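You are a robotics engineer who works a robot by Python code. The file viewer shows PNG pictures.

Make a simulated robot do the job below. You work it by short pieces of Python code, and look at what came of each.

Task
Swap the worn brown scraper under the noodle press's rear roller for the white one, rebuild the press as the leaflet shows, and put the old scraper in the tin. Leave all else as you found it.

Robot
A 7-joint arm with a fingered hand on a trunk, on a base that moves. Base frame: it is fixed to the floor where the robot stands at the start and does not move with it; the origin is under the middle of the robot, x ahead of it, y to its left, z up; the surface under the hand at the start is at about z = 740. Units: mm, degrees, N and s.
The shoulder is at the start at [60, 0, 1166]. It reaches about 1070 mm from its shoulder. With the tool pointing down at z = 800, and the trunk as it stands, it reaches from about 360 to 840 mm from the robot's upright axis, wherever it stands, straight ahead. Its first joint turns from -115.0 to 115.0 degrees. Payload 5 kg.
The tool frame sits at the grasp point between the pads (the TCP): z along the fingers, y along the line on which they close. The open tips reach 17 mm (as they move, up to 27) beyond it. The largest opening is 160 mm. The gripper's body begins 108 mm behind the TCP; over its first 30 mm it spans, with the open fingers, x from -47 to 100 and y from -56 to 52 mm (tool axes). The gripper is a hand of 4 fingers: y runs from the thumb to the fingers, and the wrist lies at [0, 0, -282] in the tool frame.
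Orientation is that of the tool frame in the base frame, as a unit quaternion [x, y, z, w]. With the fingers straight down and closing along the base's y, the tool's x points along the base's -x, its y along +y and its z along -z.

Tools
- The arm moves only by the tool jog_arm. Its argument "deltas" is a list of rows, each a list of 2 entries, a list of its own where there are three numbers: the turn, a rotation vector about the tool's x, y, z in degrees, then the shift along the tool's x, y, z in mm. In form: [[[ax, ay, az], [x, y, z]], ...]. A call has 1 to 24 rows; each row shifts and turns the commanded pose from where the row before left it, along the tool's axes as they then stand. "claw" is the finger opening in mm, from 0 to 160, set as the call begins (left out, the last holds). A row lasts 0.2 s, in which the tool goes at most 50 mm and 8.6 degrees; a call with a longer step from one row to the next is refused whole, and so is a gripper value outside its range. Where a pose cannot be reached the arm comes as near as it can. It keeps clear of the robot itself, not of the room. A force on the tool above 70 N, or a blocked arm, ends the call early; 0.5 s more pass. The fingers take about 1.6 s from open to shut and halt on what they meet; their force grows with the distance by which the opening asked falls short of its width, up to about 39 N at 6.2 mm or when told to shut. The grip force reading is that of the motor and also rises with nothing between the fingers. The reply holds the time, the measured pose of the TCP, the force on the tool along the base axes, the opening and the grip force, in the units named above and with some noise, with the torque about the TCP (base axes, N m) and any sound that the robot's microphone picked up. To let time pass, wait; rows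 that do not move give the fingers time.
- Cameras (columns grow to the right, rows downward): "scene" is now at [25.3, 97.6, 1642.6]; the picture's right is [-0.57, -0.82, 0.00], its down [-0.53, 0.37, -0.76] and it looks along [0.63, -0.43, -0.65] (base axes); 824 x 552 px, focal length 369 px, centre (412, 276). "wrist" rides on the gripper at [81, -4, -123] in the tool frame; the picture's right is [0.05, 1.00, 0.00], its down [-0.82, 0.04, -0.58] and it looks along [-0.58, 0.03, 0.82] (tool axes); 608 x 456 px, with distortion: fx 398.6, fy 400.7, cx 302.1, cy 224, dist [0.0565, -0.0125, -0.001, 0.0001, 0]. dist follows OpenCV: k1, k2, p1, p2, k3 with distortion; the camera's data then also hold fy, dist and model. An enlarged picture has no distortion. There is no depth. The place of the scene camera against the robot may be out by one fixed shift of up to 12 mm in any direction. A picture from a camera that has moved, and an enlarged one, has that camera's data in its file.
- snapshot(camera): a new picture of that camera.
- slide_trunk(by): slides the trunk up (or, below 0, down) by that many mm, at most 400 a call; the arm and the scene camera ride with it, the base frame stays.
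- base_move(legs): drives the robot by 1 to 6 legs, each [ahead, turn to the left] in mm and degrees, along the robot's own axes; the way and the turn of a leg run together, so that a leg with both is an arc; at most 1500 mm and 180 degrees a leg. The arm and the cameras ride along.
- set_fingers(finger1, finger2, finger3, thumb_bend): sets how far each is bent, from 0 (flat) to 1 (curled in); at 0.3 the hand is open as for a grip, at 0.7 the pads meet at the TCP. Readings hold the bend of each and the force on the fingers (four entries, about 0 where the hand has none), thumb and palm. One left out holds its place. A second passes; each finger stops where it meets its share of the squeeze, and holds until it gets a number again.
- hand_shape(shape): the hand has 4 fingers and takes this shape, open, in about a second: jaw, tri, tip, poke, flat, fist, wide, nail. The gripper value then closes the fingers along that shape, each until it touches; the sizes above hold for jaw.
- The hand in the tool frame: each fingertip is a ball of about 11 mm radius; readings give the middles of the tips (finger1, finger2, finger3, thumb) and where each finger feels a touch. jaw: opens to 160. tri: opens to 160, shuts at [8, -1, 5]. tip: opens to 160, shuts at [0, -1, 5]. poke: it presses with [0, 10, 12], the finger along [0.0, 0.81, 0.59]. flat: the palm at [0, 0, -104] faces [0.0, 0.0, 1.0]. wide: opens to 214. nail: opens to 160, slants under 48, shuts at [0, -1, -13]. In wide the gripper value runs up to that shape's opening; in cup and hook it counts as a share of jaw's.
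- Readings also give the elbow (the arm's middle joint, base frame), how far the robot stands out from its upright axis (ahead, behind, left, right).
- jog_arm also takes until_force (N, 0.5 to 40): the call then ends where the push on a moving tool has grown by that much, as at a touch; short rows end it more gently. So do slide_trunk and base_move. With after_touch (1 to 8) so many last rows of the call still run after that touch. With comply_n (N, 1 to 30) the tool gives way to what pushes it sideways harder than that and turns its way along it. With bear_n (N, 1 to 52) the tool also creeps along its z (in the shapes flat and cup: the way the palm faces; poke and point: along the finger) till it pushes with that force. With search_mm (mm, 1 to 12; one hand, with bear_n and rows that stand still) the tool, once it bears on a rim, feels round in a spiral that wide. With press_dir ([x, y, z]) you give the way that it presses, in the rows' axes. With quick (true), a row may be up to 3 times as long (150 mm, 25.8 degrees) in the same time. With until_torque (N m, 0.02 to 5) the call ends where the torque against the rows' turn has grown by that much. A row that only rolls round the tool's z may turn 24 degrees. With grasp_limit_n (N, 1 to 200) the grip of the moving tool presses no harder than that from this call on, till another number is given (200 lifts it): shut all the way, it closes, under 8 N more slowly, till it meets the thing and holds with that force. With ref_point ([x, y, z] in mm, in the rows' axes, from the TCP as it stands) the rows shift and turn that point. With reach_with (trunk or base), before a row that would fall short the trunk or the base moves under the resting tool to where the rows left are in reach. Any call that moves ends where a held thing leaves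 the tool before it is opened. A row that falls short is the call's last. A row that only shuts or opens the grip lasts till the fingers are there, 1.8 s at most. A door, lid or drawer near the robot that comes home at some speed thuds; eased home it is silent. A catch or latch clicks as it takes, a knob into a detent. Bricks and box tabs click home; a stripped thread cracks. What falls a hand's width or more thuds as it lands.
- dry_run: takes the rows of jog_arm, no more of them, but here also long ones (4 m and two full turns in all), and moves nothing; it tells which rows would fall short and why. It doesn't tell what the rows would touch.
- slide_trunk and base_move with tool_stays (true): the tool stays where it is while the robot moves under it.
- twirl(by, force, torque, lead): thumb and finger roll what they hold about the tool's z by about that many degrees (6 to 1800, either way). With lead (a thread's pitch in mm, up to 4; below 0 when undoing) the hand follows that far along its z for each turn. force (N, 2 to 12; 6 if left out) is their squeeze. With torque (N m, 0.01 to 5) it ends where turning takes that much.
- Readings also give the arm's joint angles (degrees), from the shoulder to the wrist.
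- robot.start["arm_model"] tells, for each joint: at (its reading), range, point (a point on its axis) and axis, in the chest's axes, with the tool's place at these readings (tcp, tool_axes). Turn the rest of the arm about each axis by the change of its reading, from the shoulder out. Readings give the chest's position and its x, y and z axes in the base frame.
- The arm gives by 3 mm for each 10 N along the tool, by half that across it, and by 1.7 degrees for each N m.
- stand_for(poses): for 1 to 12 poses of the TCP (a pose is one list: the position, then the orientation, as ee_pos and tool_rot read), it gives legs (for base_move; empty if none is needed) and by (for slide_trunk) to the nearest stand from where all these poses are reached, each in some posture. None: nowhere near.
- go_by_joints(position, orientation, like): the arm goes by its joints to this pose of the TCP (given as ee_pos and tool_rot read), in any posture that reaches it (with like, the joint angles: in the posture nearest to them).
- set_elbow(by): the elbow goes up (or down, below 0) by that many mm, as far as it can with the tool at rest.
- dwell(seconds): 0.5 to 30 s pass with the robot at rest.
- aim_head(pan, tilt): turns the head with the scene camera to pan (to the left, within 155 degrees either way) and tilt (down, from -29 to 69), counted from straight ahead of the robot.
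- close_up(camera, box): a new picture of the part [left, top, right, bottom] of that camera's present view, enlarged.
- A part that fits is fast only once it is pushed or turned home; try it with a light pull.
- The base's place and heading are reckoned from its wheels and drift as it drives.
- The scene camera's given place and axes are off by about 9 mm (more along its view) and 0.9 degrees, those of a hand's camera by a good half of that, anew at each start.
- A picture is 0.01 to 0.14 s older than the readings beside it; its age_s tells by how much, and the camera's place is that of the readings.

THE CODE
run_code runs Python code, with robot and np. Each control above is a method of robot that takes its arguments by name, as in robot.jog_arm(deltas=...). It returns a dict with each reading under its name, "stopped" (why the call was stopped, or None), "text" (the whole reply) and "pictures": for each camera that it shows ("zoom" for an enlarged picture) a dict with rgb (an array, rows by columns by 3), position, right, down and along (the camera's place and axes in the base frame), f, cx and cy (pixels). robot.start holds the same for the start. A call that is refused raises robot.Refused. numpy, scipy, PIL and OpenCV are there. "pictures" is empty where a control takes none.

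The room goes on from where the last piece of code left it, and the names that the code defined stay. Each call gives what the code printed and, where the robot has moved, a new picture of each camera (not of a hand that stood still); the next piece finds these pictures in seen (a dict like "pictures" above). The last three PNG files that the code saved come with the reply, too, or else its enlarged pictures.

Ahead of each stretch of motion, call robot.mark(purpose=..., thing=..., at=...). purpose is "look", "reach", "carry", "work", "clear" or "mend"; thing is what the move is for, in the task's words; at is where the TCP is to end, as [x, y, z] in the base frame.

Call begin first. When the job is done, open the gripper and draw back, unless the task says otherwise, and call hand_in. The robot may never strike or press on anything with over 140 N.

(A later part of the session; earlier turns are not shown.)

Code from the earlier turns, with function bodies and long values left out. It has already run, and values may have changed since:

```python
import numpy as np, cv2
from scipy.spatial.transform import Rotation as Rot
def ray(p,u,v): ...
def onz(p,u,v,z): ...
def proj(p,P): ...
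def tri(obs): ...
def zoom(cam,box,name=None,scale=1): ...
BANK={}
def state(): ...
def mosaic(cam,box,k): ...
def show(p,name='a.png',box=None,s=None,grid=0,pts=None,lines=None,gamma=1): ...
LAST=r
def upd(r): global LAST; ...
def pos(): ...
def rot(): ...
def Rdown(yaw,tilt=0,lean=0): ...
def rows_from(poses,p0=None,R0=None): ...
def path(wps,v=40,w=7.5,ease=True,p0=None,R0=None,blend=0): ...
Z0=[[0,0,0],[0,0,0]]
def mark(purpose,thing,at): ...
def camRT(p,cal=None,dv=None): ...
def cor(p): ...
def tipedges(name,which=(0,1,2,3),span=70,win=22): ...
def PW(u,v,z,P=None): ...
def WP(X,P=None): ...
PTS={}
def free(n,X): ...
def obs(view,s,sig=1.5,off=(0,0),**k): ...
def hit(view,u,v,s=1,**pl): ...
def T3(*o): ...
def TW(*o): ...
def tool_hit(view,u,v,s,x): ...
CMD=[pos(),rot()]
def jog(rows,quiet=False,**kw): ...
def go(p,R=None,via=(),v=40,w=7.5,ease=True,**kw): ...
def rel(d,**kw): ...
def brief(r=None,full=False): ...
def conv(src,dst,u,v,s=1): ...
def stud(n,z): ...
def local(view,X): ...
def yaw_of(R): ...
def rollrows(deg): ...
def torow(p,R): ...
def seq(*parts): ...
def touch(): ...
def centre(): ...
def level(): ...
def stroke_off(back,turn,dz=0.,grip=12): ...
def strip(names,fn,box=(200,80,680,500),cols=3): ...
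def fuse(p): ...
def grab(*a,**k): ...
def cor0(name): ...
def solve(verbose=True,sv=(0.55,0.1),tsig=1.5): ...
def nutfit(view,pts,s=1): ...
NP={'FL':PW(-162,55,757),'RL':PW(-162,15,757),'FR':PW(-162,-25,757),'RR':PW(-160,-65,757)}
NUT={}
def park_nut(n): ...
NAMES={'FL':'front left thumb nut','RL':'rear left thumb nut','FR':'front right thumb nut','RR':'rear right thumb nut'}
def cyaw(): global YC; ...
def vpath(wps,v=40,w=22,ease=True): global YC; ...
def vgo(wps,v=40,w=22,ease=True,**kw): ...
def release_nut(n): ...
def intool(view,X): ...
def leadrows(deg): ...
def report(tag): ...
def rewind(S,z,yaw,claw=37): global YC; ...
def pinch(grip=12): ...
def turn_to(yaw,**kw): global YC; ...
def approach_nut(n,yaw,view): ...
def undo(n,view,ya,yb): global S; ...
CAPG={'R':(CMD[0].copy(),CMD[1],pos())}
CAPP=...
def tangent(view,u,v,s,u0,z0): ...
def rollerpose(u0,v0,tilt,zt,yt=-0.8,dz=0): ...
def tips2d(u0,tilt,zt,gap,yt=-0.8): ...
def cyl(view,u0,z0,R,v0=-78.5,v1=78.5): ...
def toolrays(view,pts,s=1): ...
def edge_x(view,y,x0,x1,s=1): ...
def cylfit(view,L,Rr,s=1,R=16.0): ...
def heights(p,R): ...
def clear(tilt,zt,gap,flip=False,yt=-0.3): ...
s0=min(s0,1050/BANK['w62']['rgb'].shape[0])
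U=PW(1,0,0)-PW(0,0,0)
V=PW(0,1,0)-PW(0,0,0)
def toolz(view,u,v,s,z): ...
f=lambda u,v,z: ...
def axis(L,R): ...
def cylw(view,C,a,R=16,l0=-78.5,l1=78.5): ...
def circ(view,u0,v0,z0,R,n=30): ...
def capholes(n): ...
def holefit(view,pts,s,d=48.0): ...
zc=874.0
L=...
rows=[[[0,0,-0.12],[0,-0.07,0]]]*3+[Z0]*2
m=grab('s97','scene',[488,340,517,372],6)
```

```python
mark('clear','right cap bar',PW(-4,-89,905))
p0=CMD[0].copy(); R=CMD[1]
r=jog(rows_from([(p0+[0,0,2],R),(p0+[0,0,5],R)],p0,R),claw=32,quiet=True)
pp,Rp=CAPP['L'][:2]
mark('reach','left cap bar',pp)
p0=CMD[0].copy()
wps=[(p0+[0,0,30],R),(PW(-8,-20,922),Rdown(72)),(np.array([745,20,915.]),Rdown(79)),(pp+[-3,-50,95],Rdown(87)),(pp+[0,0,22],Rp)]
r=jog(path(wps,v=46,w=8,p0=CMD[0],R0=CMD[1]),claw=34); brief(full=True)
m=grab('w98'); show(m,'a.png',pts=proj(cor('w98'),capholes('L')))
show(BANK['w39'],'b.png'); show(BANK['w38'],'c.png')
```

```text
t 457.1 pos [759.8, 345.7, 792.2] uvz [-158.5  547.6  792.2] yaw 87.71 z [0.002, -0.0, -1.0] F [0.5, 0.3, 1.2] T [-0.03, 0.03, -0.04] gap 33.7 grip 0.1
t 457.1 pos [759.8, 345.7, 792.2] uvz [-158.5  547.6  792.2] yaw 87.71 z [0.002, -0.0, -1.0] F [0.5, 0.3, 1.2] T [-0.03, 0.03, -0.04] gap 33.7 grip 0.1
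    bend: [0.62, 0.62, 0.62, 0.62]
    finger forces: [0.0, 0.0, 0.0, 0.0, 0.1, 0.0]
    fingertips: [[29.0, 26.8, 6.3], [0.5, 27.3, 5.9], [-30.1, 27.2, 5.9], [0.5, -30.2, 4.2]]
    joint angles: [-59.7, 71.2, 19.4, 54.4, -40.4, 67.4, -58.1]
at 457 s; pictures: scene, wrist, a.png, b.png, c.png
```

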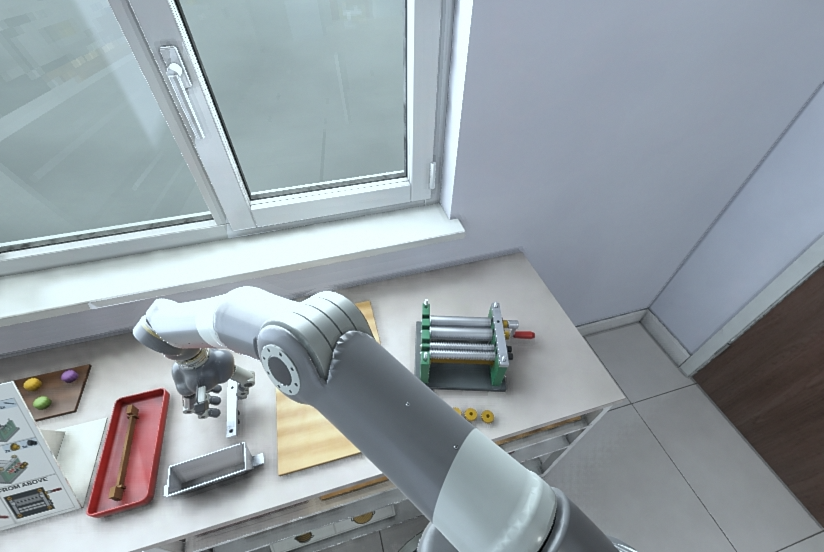

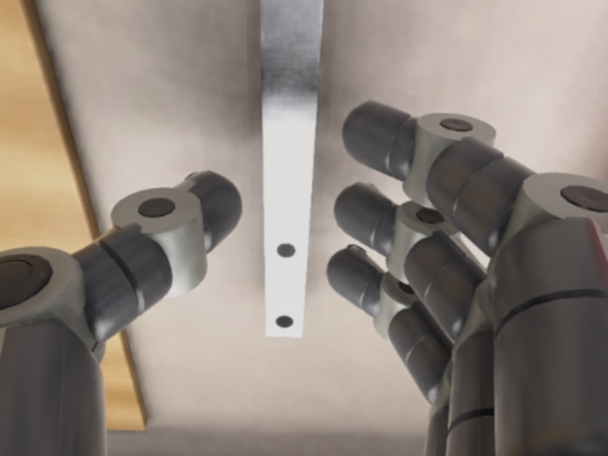

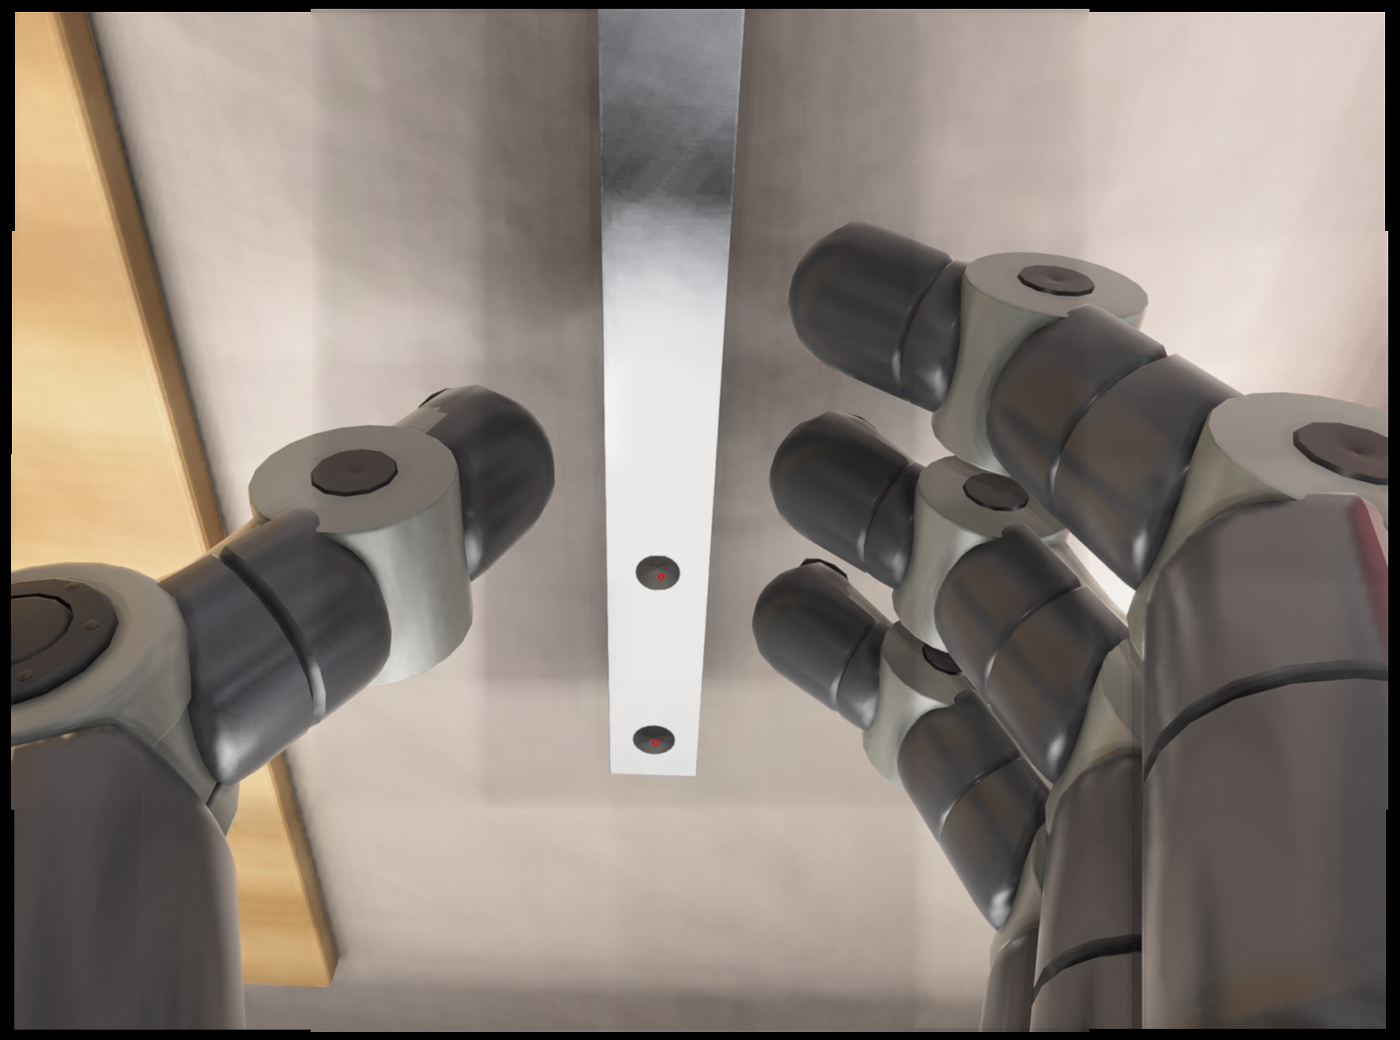

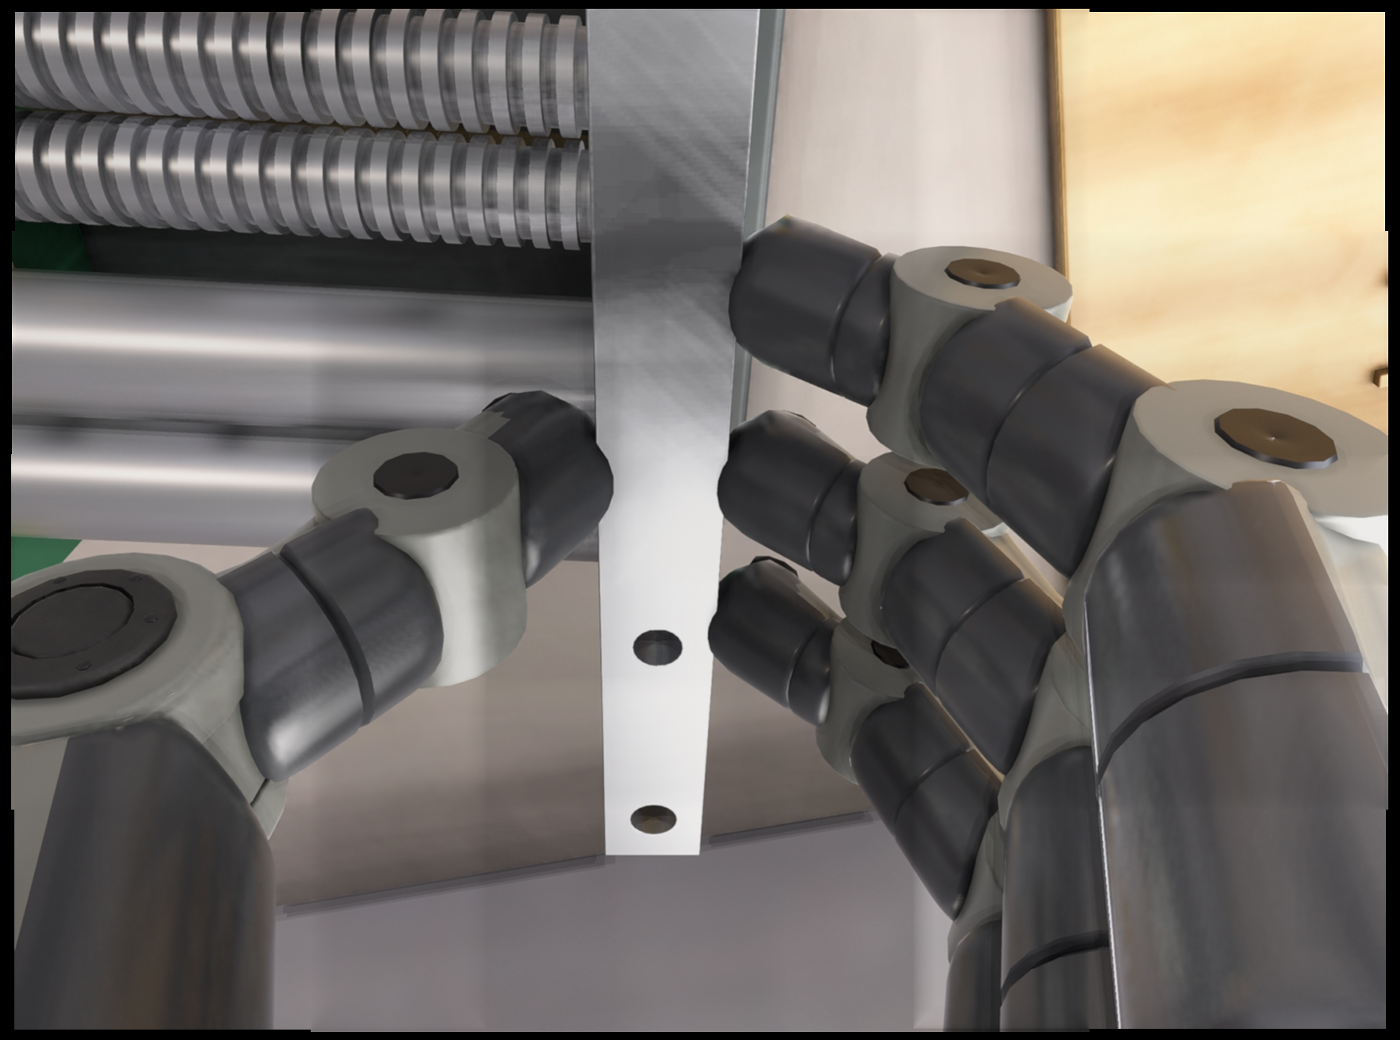

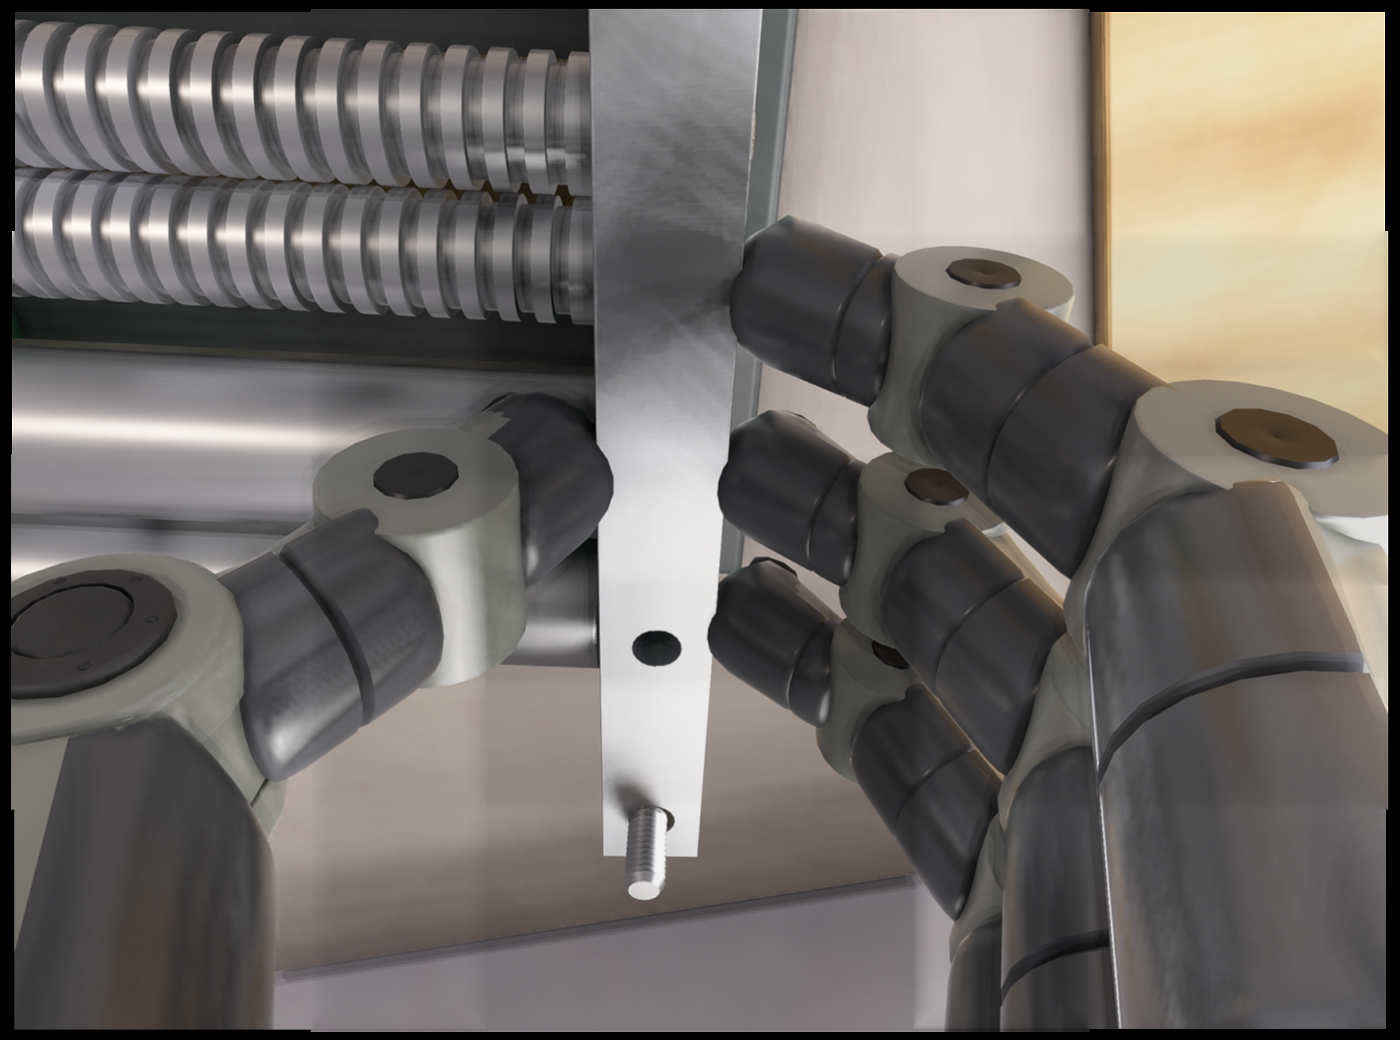

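```python
q=CMD[0].copy(); q[2]=769.7; q[:2]+=[0.5,-0.3]
r=go(q,Rp,v=9,ease=False,quiet=True)
r=jog([Z0]*3,claw=0,grasp_limit_n=16); brief(full=True)
if 15<LAST['finger_gap']<19.5 and len(LAST['touch'])==4:
    pg,Rg=CAPG['L'][:2]
    mark('carry','left cap bar',pg)
    p0=CMD[0].copy()
    rows=path([(p0+[0,0,8],None)],v=8,ease=False,p0=p0,R0=CMD[1])+path([(p0+[-2,-15,65],Rdown(87)),(np.array([750,150,895.]),Rdown(79)),(PW(-8,150,922),Rdown(70.5)),(PW(-4.3,94,914),Rg),(PW(-4.2,90.2,899.5),Rg)],v=38,p0=p0+[0,0,8],R0=CMD[1])
    r=jog(rows); brief(full=True)
    m=grab('w99'); show(m,'a.png')
    m=grab('s99','scene',[400,280,460,385],6); s7=show(m,'b.png',grid=50); print(s7)
```

```text
t 459.9 pos [760.9, 346.5, 768.5] uvz [-157.7  548.7  768.5] yaw 88.17 z [-0.0, -0.002, -1.0] F [0.0, 0.1, 0.2] T [-0.01, 0.03, 0.01] gap 15.2 grip 16.2
    mean force: [-0.08, -0.03, -0.03]
    touch: [[30.1, 8.7, 5.6], [0.0, 9.4, 6.1], [-31.0, 9.1, 7.0], [0.0, -10.9, 3.6]]
t 459.9 pos [760.9, 346.5, 768.5] uvz [-157.7  548.7  768.5] yaw 88.17 z [-0.0, -0.002, -1.0] F [0.0, 0.1, 0.2] T [-0.01, 0.03, 0.01] gap 15.2 grip 16.2
    mean force: [-0.08, -0.03, -0.03]
    bend: [0.67, 0.67, 0.67, 0.65]
    finger forces: [4.9, 5.1, 4.6, 0.1, 14.6, 0.0]
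    fingertips: [[30.4, 17.4, 6.8], [-0.4, 16.7, 6.0], [-29.8, 17.1, 5.7], [-0.6, -21.1, 4.1]]
    touch: [[30.1, 8.7, 5.6], [0.0, 9.4, 6.1], [-31.0, 9.1, 7.0], [0.0, -10.9, 3.6]]
    joint angles: [-59.9, 73.8, 19.3, 52.7, -40.4, 66.2, -58.4]
t 463.9 pos [742.8, -137.1, 899.2] uvz [ -1.8  90.6 899.2] yaw 69.16 z [0.005, 0.003, -1.0] F [-0.2, 1.1, -0.7] T [-0.01, 0.03, -0.03] gap 15.2 grip 15.7
    touch: [[30.2, 8.3, 5.9], [-0.4, 9.3, 6.2], [-29.8, 9.5, 5.7], [1.0, -10.7, 4.3]]
t 463.9 pos [742.8, -137.1, 899.2] uvz [ -1.8  90.6 899.2] yaw 69.16 z [0.005, 0.003, -1.0] F [-0.2, 1.1, -0.7] T [-0.01, 0.03, -0.03] gap 15.2 grip 15.7
    bend: [0.67, 0.67, 0.67, 0.65]
    finger forces: [4.7, 5.3, 4.6, 0.0, 14.6, 0.0]
    fingertips: [[30.4, 17.4, 6.8], [-0.4, 16.7, 6.0], [-29.8, 17.1, 5.7], [-0.6, -21.1, 4.1]]
    touch: [[30.2, 8.3, 5.9], [-0.4, 9.3, 6.2], [-29.8, 9.5, 5.7], [1.0, -10.7, 4.3]]
    joint angles: [-12.6, 38.1, 18.1, 102.3, -29.2, 48.9, -73.0]
1.6666666666666667
at 464 s; pictures: scene, wrist, a.png, b.png
```

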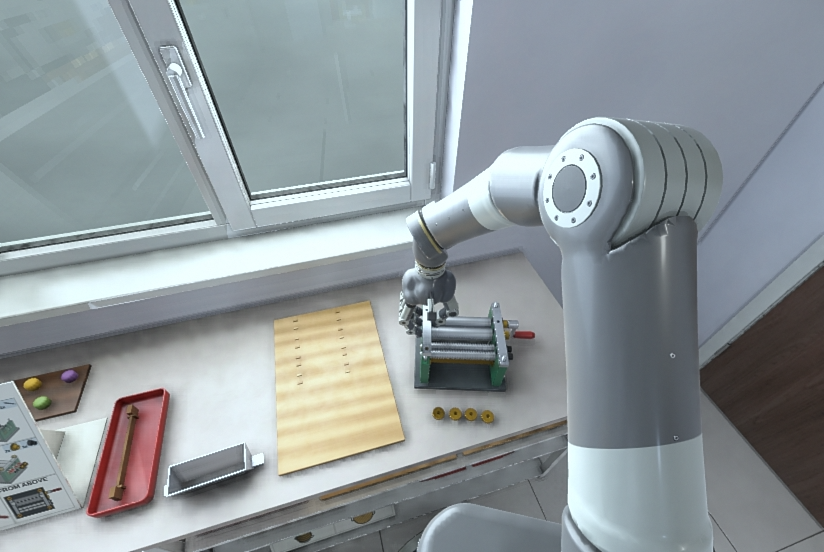

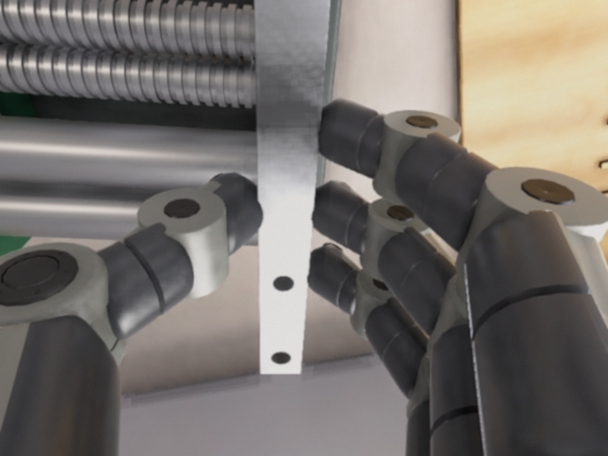

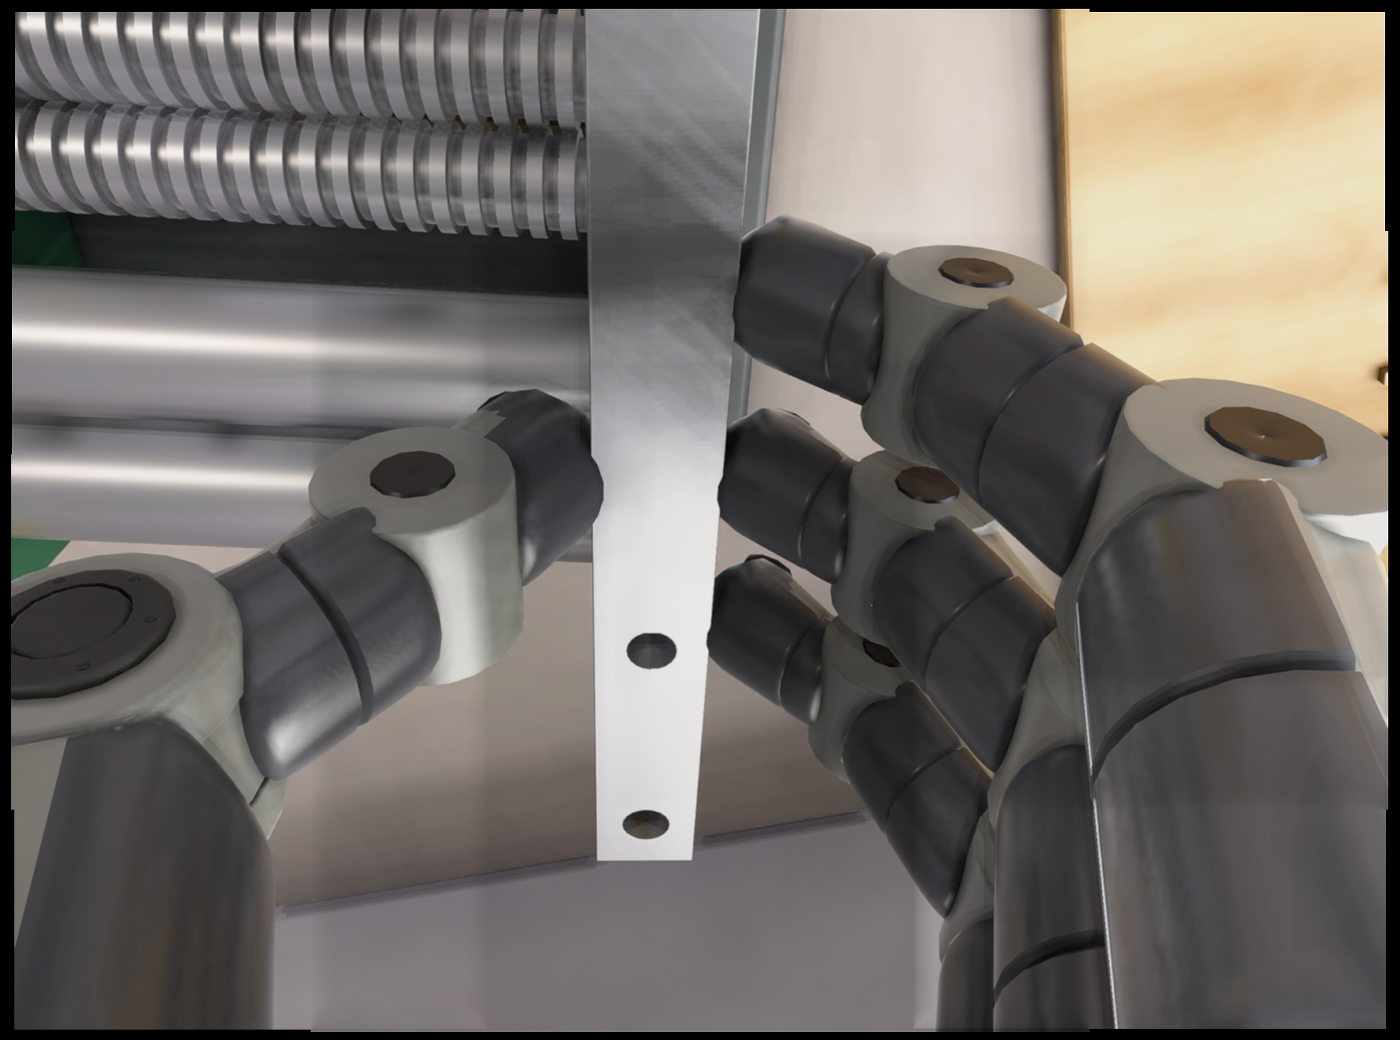

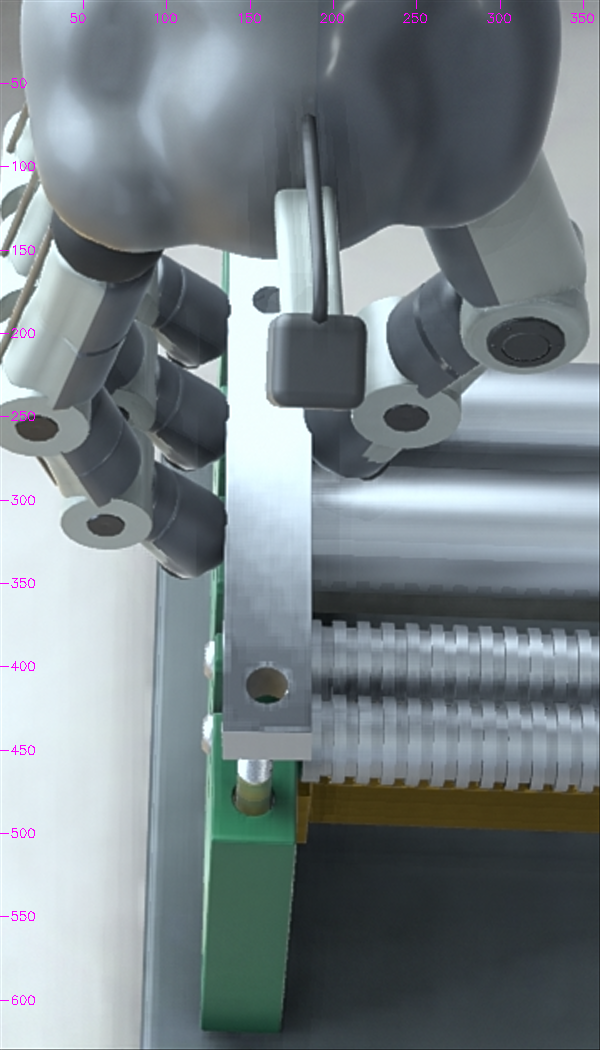

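```python
m=grab('s100','scene',[412,335,442,372],6); sA=4.5
print(holefit('w99',[(651.5,651),(645.5,824.5)],s0),holefit('w39',[(657.5,647.5),(653.5,819)],s0),WP(BANK['w99']['ee']),yaw_of(Rot.from_quat(BANK['w99']['q'])))
zc=BANK['w99']['ee'][2]-0.9; z9=BANK['w39']['ee'][2]-2
print('now',hit('w99',651.5,651,s0,z=zc).round(1),hit('w99',645.5,824.5,s0,z=zc).round(1),hit('w99',672.5,20,s0,z=zc).round(1))
print('w39',hit('w39',657.5,647.5,s0,z=z9).round(1),hit('w39',653.5,819,s0,z=z9).round(1),hit('w39',673,20,s0,z=z9).round(1))
print('w38',hit('w38',657,648,s0,z=863).round(1),hit('w38',644,890,s0,z=879).round(1),hit('w38',675.5,20,s0,z=863).round(1))
for v,pts in [('w99',[(1067,20),(1072,300),(786,20),(75,545),(275,908)]),('w39',[(1061,20),(1066,270),(784,20),(81,541),(279,906)])]:
    print(v,[hit(v,a,b,s0,z=z).round(1) for (a,b),z in zip(pts,(750,750,750,829,740))])
def capline(view,sg,zc):
    c=cor(view)
    L=[proj(c,[PW(-78.1+r_*np.cos(t),sg*90.1+r_*np.sin(t),z) for t in np.linspace(0,6.3,24)]) for r_,z in ((4.9,851),(4.9,zc))]
    return L+[proj(c,[PW(*q) for q in Q]) for Q in ([(-40,sg*80.1,zc),(-90,sg*80.1,zc),(-90,sg*100.1,zc),(-40,sg*100.1,zc)],[(-90,sg*80.1,zc-12),(-90,sg*100.1,zc-12)],[(-56.3,sg*80.1,851),(-90,sg*80.1,851),(-90,sg*100.1,851),(-56,sg*100.1,851)])]
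show(m,'a.png',s=sA,lines=capline('s100',1,zc))
```

```text
(array([-32.9,  -0.8,  -0.1]), array([-80.9,  -0.8,  -0.1])) (array([-34.4,   0.1,   2.4]), array([-82.4,   0.7,   2.4])) [ -2.14  90.13 899.01] 69.14622551973338
now [ 31.8  89.3 898.1] [ 80.5  89.4 898.1] [-67.1  89.  898.1]
w39 [ 30.   89.9 899.5] [ 77.8  90.6 899.5] [-68.8  88.7 899.5]
w38 [ 30.3  90.3 863. ] [ 78.4  89.8 879. ] [-68.8  89.5 863. ]
w99 [array([-52.3, 187.2, 750. ]), array([ 22.1, 210. , 750. ]), array([-48.4, 115.7, 750. ]), array([ 69.4, -58.2, 829. ]), array([ 375.3, -101.6,  740. ])]
w39 [array([-54.3, 185.6, 750. ]), array([ 11.3, 205.5, 750. ]), array([-50.5, 114.5, 750. ]), array([ 68. , -59.1, 829. ]), array([ 373.7, -101.7,  740. ])]
at 464 s; pictures: a.png
```

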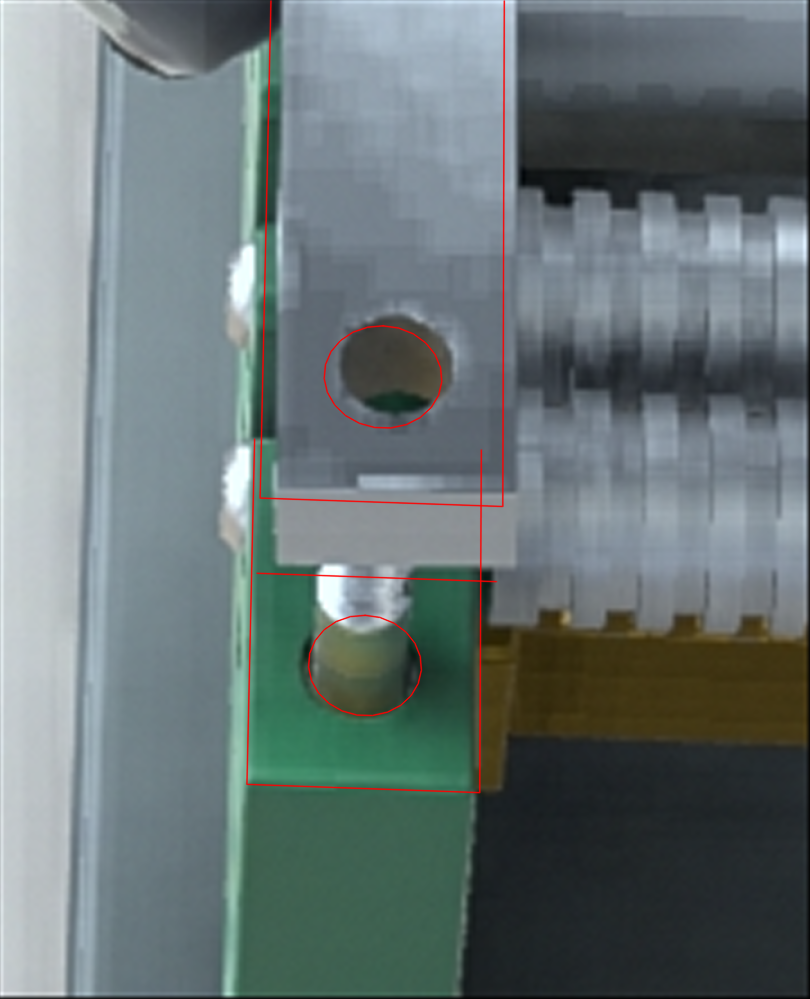

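```python
p0=CMD[0].copy(); R1=CMD[1]*Rot.from_rotvec([np.radians(-1.0),0,0])
q=p0-1.1*U+1.5*V
r=jog(path([(q+[0,0,-3],R1)],v=7,ease=False,p0=p0,R0=CMD[1])+path([(np.r_[q[:2],861.0],R1)],v=4.2,ease=False,p0=q+[0,0,-3],R0=R1),until_force=5); brief(full=True)
m=grab('w101','wrist',[255,330,310,395],6); show(m,'a.png',s=2.6)
m=grab('s101','scene',[412,335,442,372],6); show(m,'b.png',s=sA,lines=capline('s101',1,pos()[2]-0.9))
```

```text
t 466.1 pos [742.7, -134.5, 874.5] uvz [ -2.9  93.  874.5] yaw 69.14 z [0.01, 0.019, -1.0] F [0.4, -0.5, -1.3] T [0.01, 0.03, 0.03] gap 15.8 grip 15.7
    touch: [[30.1, 8.2, 5.5], [-0.4, 9.8, 5.8], [-29.9, 9.4, 6.7], [0.2, -10.5, 4.2]]
    stopped in row 8: the force on the tool changed by as much as was asked; the commanded pose now lies on the row's line, as far along as the tool got
t 466.1 pos [742.7, -134.5, 874.5] uvz [ -2.9  93.  874.5] yaw 69.14 z [0.01, 0.019, -1.0] F [0.4, -0.5, -1.3] T [0.01, 0.03, 0.03] gap 15.8 grip 15.7
    bend: [0.67, 0.67, 0.67, 0.65]
    finger forces: [5.3, 6.4, 4.7, 0.0, 16.6, 0.0]
    fingertips: [[29.9, 16.9, 5.6], [-0.4, 16.7, 6.0], [-29.8, 17.1, 5.7], [-0.6, -21.1, 4.1]]
    touch: [[30.1, 8.2, 5.5], [-0.4, 9.8, 5.8], [-29.9, 9.4, 6.7], [0.2, -10.5, 4.2]]
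    joint angles: [-12.3, 40.4, 18.0, 102.6, -28.6, 45.4, -72.0]
    stopped in row 8: the force on the tool changed by as much as was asked; the commanded pose now lies on the row's line, as far along as the tool got
at 466 s; pictures: scene, wrist, a.png, b.png
```

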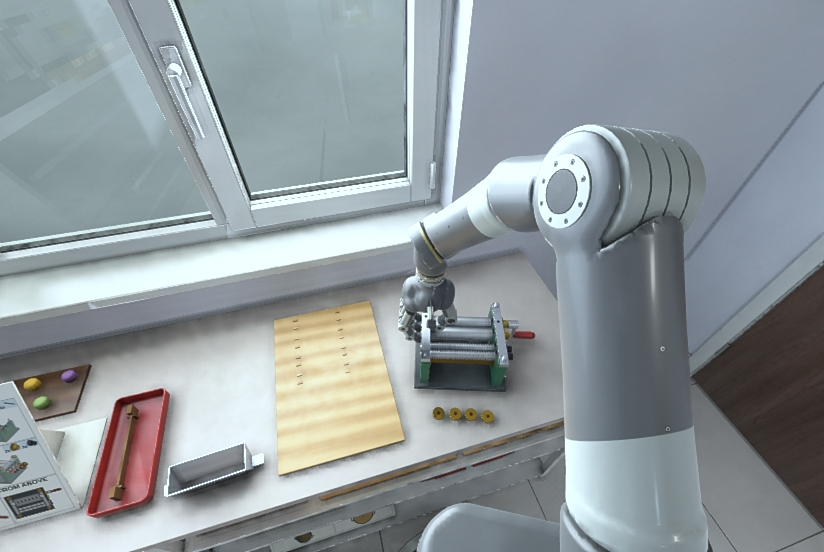

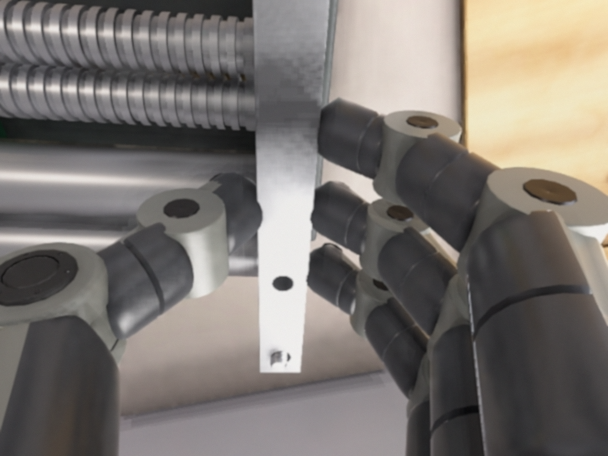

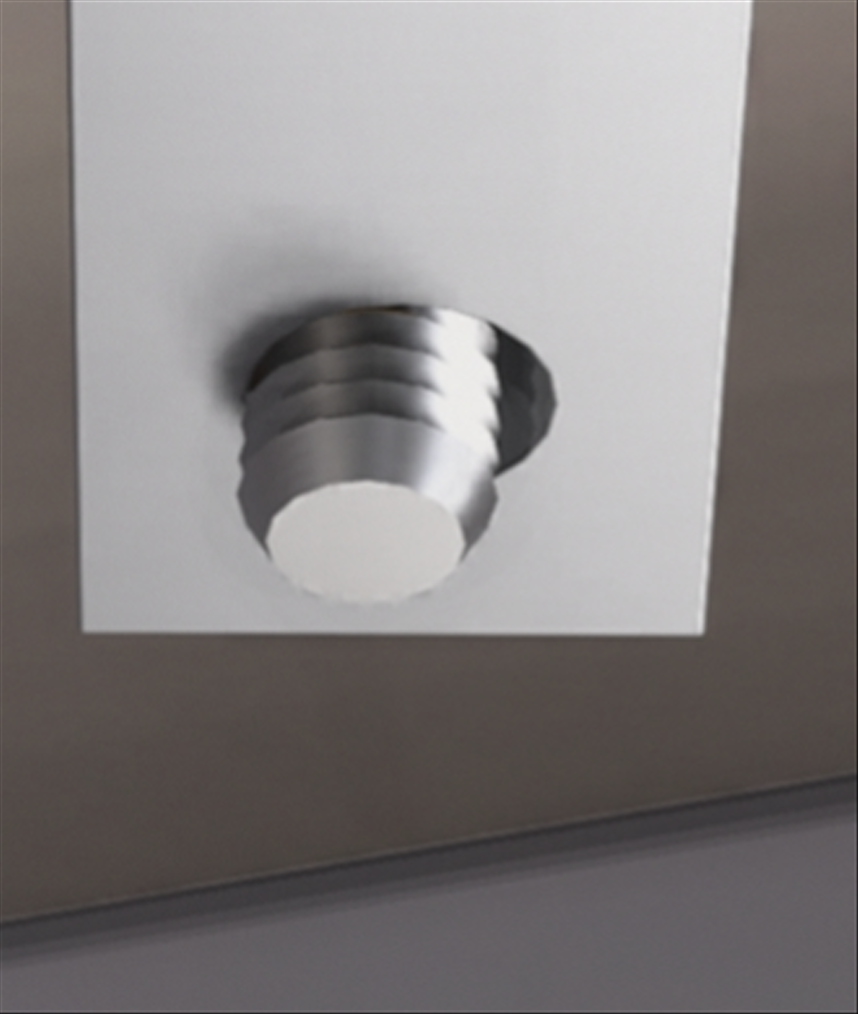

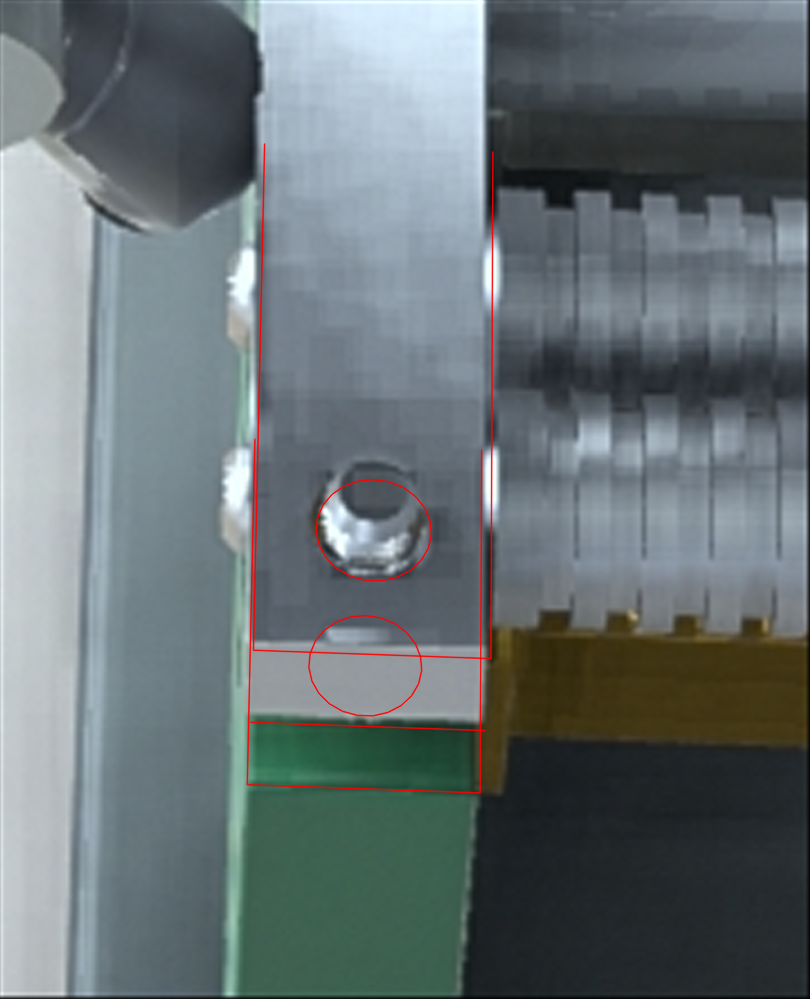

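```python
mark('work','left cap bar',CAPG['L'][0])
rows=[[[0,0,0.09],[0,-0.2,0]]]*3+[Z0]*3
r=jog(rows,bear_n=4); brief(full=True)
if pos()[2]<872.5:
    r=go(np.r_[CMD[0][:2],861.3],None,v=3.5,ease=False,until_force=7); brief()
m=grab('w102','wrist',[255,330,310,395],6); show(m,'a.png',s=2.6)
m=grab('s102','scene',[412,335,442,372],6); show(m,'b.png',s=sA)
```

```text
t 467.5 pos [740.5, -135.2, 867.7] uvz [ -4.7  91.6 867.7] yaw 69.14 z [0.01, 0.019, -1.0] F [3.4, -1.6, -0.1] T [-0.02, -0.01, 0.01] gap 15.8 grip 16.2
    mean force: [1.7, -0.84, -0.74]
    touch: [[30.3, 8.5, 6.1], [-0.2, 9.3, 6.2], [-30.2, 8.9, 5.6], [-0.2, -10.6, 3.7]]
t 467.5 pos [740.5, -135.2, 867.7] uvz [ -4.7  91.6 867.7] yaw 69.14 z [0.01, 0.019, -1.0] F [3.4, -1.6, -0.1] T [-0.02, -0.01, 0.01] gap 15.8 grip 16.2
    mean force: [1.7, -0.84, -0.74]
    bend: [0.67, 0.67, 0.67, 0.65]
    finger forces: [5.1, 6.5, 4.8, 0.0, 16.6, 0.0]
    fingertips: [[29.9, 16.9, 5.6], [-0.4, 16.7, 6.0], [-29.8, 17.1, 5.7], [-0.6, -21.1, 4.1]]
    touch: [[30.3, 8.5, 6.1], [-0.2, 9.3, 6.2], [-30.2, 8.9, 5.6], [-0.2, -10.6, 3.7]]
    joint angles: [-12.5, 41.1, 17.8, 102.7, -28.7, 44.5, -71.5]
t 468.2 pos [740.8, -137.0, 862.4] uvz [ -3.7  90.  862.4] yaw 69.03 z [0.013, 0.018, -1.0] F [1.6, -0.7, 2.3] T [-0.02, -0.03, -0.04] gap 15.8 grip 15.6
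    touch: [[30.6, 8.7, 6.0], [0.0, 7.6, 6.3], [-30.6, 9.6, 5.9], [0.4, -11.3, 3.7]]
t 468.2 pos [740.8, -137.0, 862.4] uvz [ -3.7  90.  862.4] yaw 69.03 z [0.013, 0.018, -1.0] F [1.6, -0.7, 2.3] T [-0.02, -0.03, -0.04] gap 15.8 grip 15.6
    touch: [[30.6, 8.7, 6.0], [0.0, 7.6, 6.3], [-30.6, 9.6, 5.9], [0.4, -11.3, 3.7]]
at 468 s; pictures: scene, wrist, a.png, b.png
```

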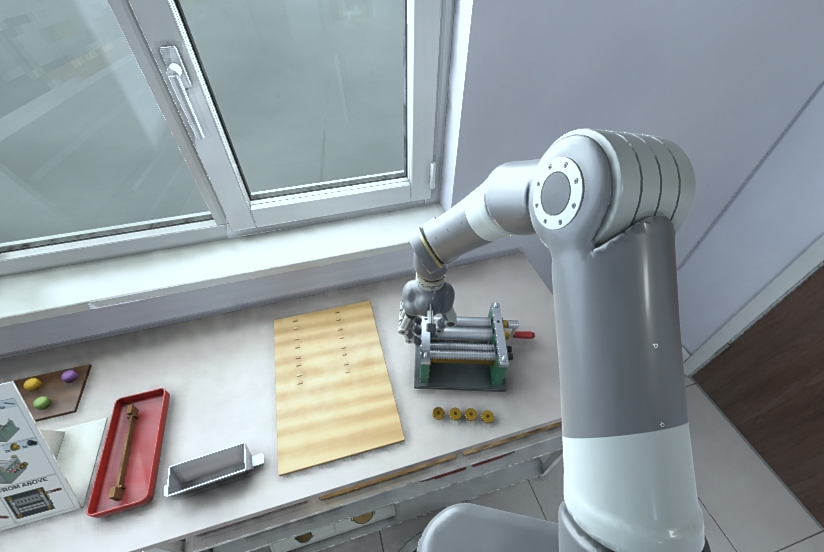

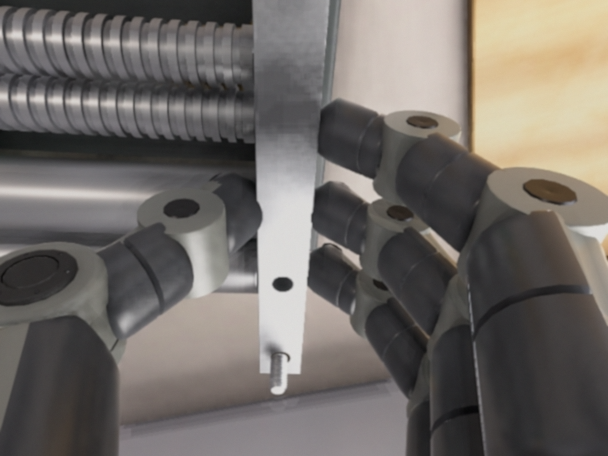

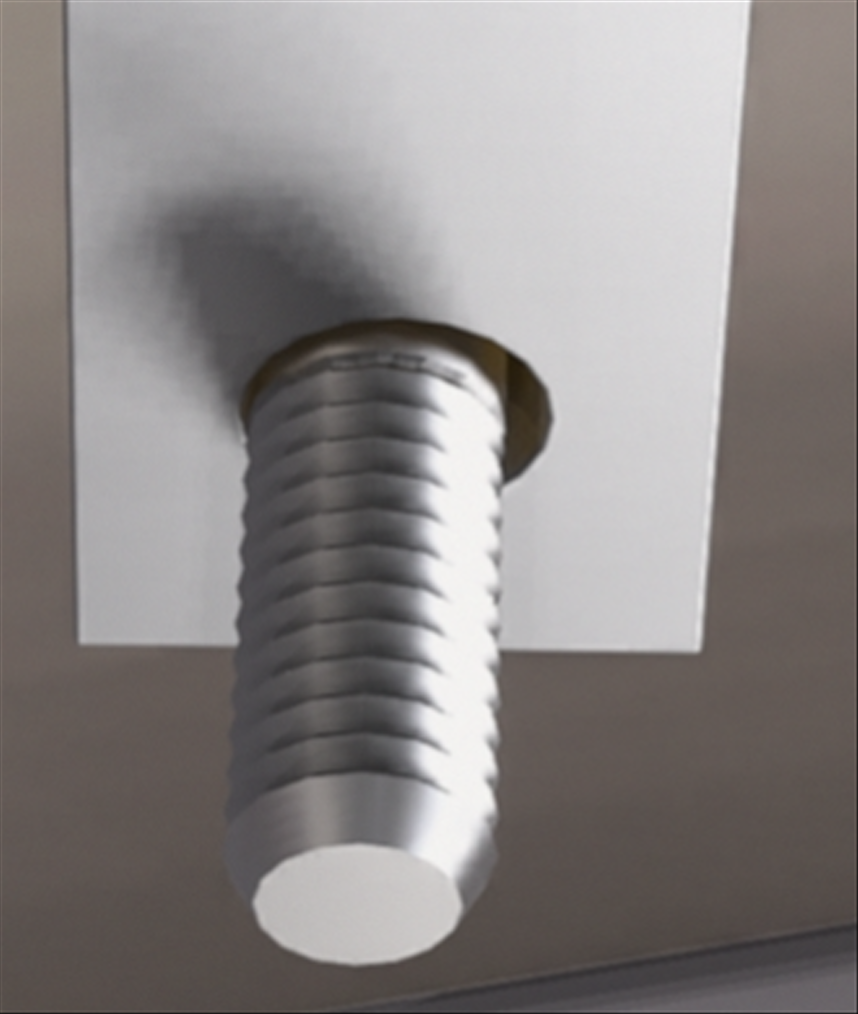

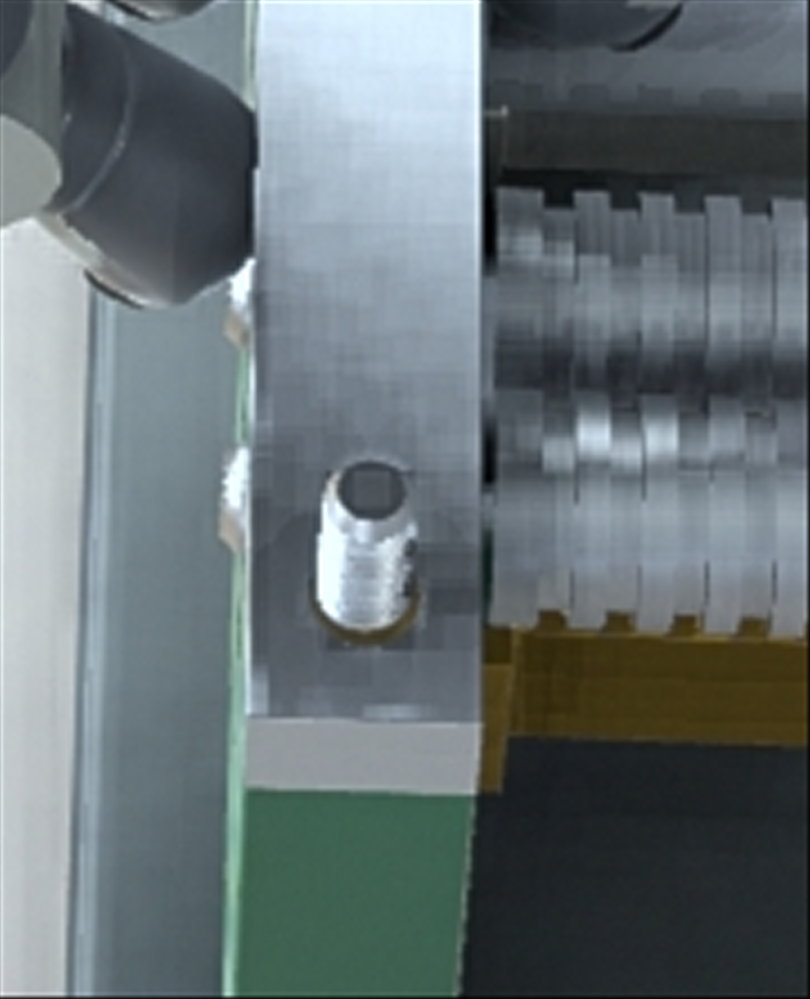

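```python
print(NAMES,NP); print({k:(v[0].round(1).tolist() if isinstance(v,tuple) else v) for k,v in NUT.items()}); print(PTS)
m=grab('s103','scene',[425,398,505,430],6); sN=show(m,'a.png',grid=50); print(sN)
show(BANK['w29'],'b.png'); print(WP(BANK['w29']['ee']))
show(BANK['w31'],'c.png'); print(WP(BANK['w31']['ee']))
```

```text
{'FL': 'front left thumb nut', 'RL': 'rear left thumb nut', 'FR': 'front right thumb nut', 'RR': 'rear right thumb nut'} {'FL': array([ 580.15, -113.16,  757.  ]), 'RL': array([ 565.86, -150.52,  757.  ]), 'FR': array([ 535.3 , -220.23,  757.  ]), 'RR': array([ 551.65, -185.8 ,  757.  ])}
{'FL': array([ 579.3, -112.9,  757.6]), 'RL': array([ 565.6, -151.4,  758. ]), 'RR': array([ 552.2, -186. ,  759. ]), 'FR': array([ 534.9, -219.7,  758.7])}
{'sFL': <function <lambda> at 0x7fe69822d9e0>, 'hFL': <function <lambda> at 0x7fe69822d800>, 'bFL': <function <lambda> at 0x7fe69822d760>, 'tFL': <function <lambda> at 0x7fe69822da80>, 'sFR': <function <lambda> at 0x7fe69822d4e0>, 'hFR': <function <lambda> at 0x7fe69822d580>, 'bFR': <function <lambda> at 0x7fe69822d620>, 'tFR': <function <lambda> at 0x7fe69822d440>, 'sRL': <function <lambda> at 0x7fe69822d3a0>, 'hRL': <function <lambda> at 0x7fe69822d6c0>, 'bRL': <function <lambda> at 0x7fe69822d120>, 'tRL': <function <lambda> at 0x7fe69822d1c0>, 'sRR': <function <lambda> at 0x7fe69822d260>, 'hRR': <function <lambda> at 0x7fe69822d080>, 'bRR': <function <lambda> at 0x7fe69822cfe0>, 'tRR': <function <lambda> at 0x7fe69822d300>, 'tc': <function <lambda> at 0x7fe69822ce00>, 'tn': <function <lambda> at 0x7fe69822cea0>, 'oL': <function <lambda> at 0x7fe6982b7c40>, 'oR': <function <lambda> at 0x7fe6982b7ce0>, 'coFL': <function <lambda> at 0x7fe6982b7d80>, 'ciFL': <function <lambda> at 0x7fe6982b7ba0>, 'poFL':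 <function <lambda> at 0x7fe6982b7b00>, 'piFL': <function <lambda> at 0x7fe6982b7e20>, 'foFL': <function <lambda> at 0x7fe6982b7880>, 'fiFL': <function <lambda> at 0x7fe6982b7920>, 'coFR': <function <lambda> at 0x7fe6982b79c0>, 'ciFR': <function <lambda> at 0x7fe6982b77e0>, 'poFR': <function <lambda> at 0x7fe6982b7740>, 'piFR': <function <lambda> at 0x7fe6982b7a60>, 'foFR': <function <lambda> at 0x7fe6982b74c0>, 'fiFR': <function <lambda> at 0x7fe6982b7560>, 'coRL': <function <lambda> at 0x7fe6982b7600>, 'ciRL': <function <lambda> at 0x7fe6982b7420>, 'poRL': <function <lambda> at 0x7fe6982b7380>, 'piRL': <function <lambda> at 0x7fe6982b76a0>, 'foRL': <function <lambda> at 0x7fe6982b7100>, 'fiRL': <function <lambda> at 0x7fe6982b71a0>, 'coRR': <function <lambda> at 0x7fe6982b7240>, 'ciRR': <function <lambda> at 0x7fe6982b7060>, 'poRR': <function <lambda> at 0x7fe6982b6fc0>, 'piRR': <function <lambda> at 0x7fe6982b72e0>, 'foRR': <function <lambda> at 0x7fe6982b6d40>, 'fiRR': <function <lambda> at 0x7fe6982b6de0>}
2.9166666666666665
[-162.6   -23.03  759.83]
[-166.17  -60.95  759.43]
at 468 s; pictures: a.png, b.png, c.png
```

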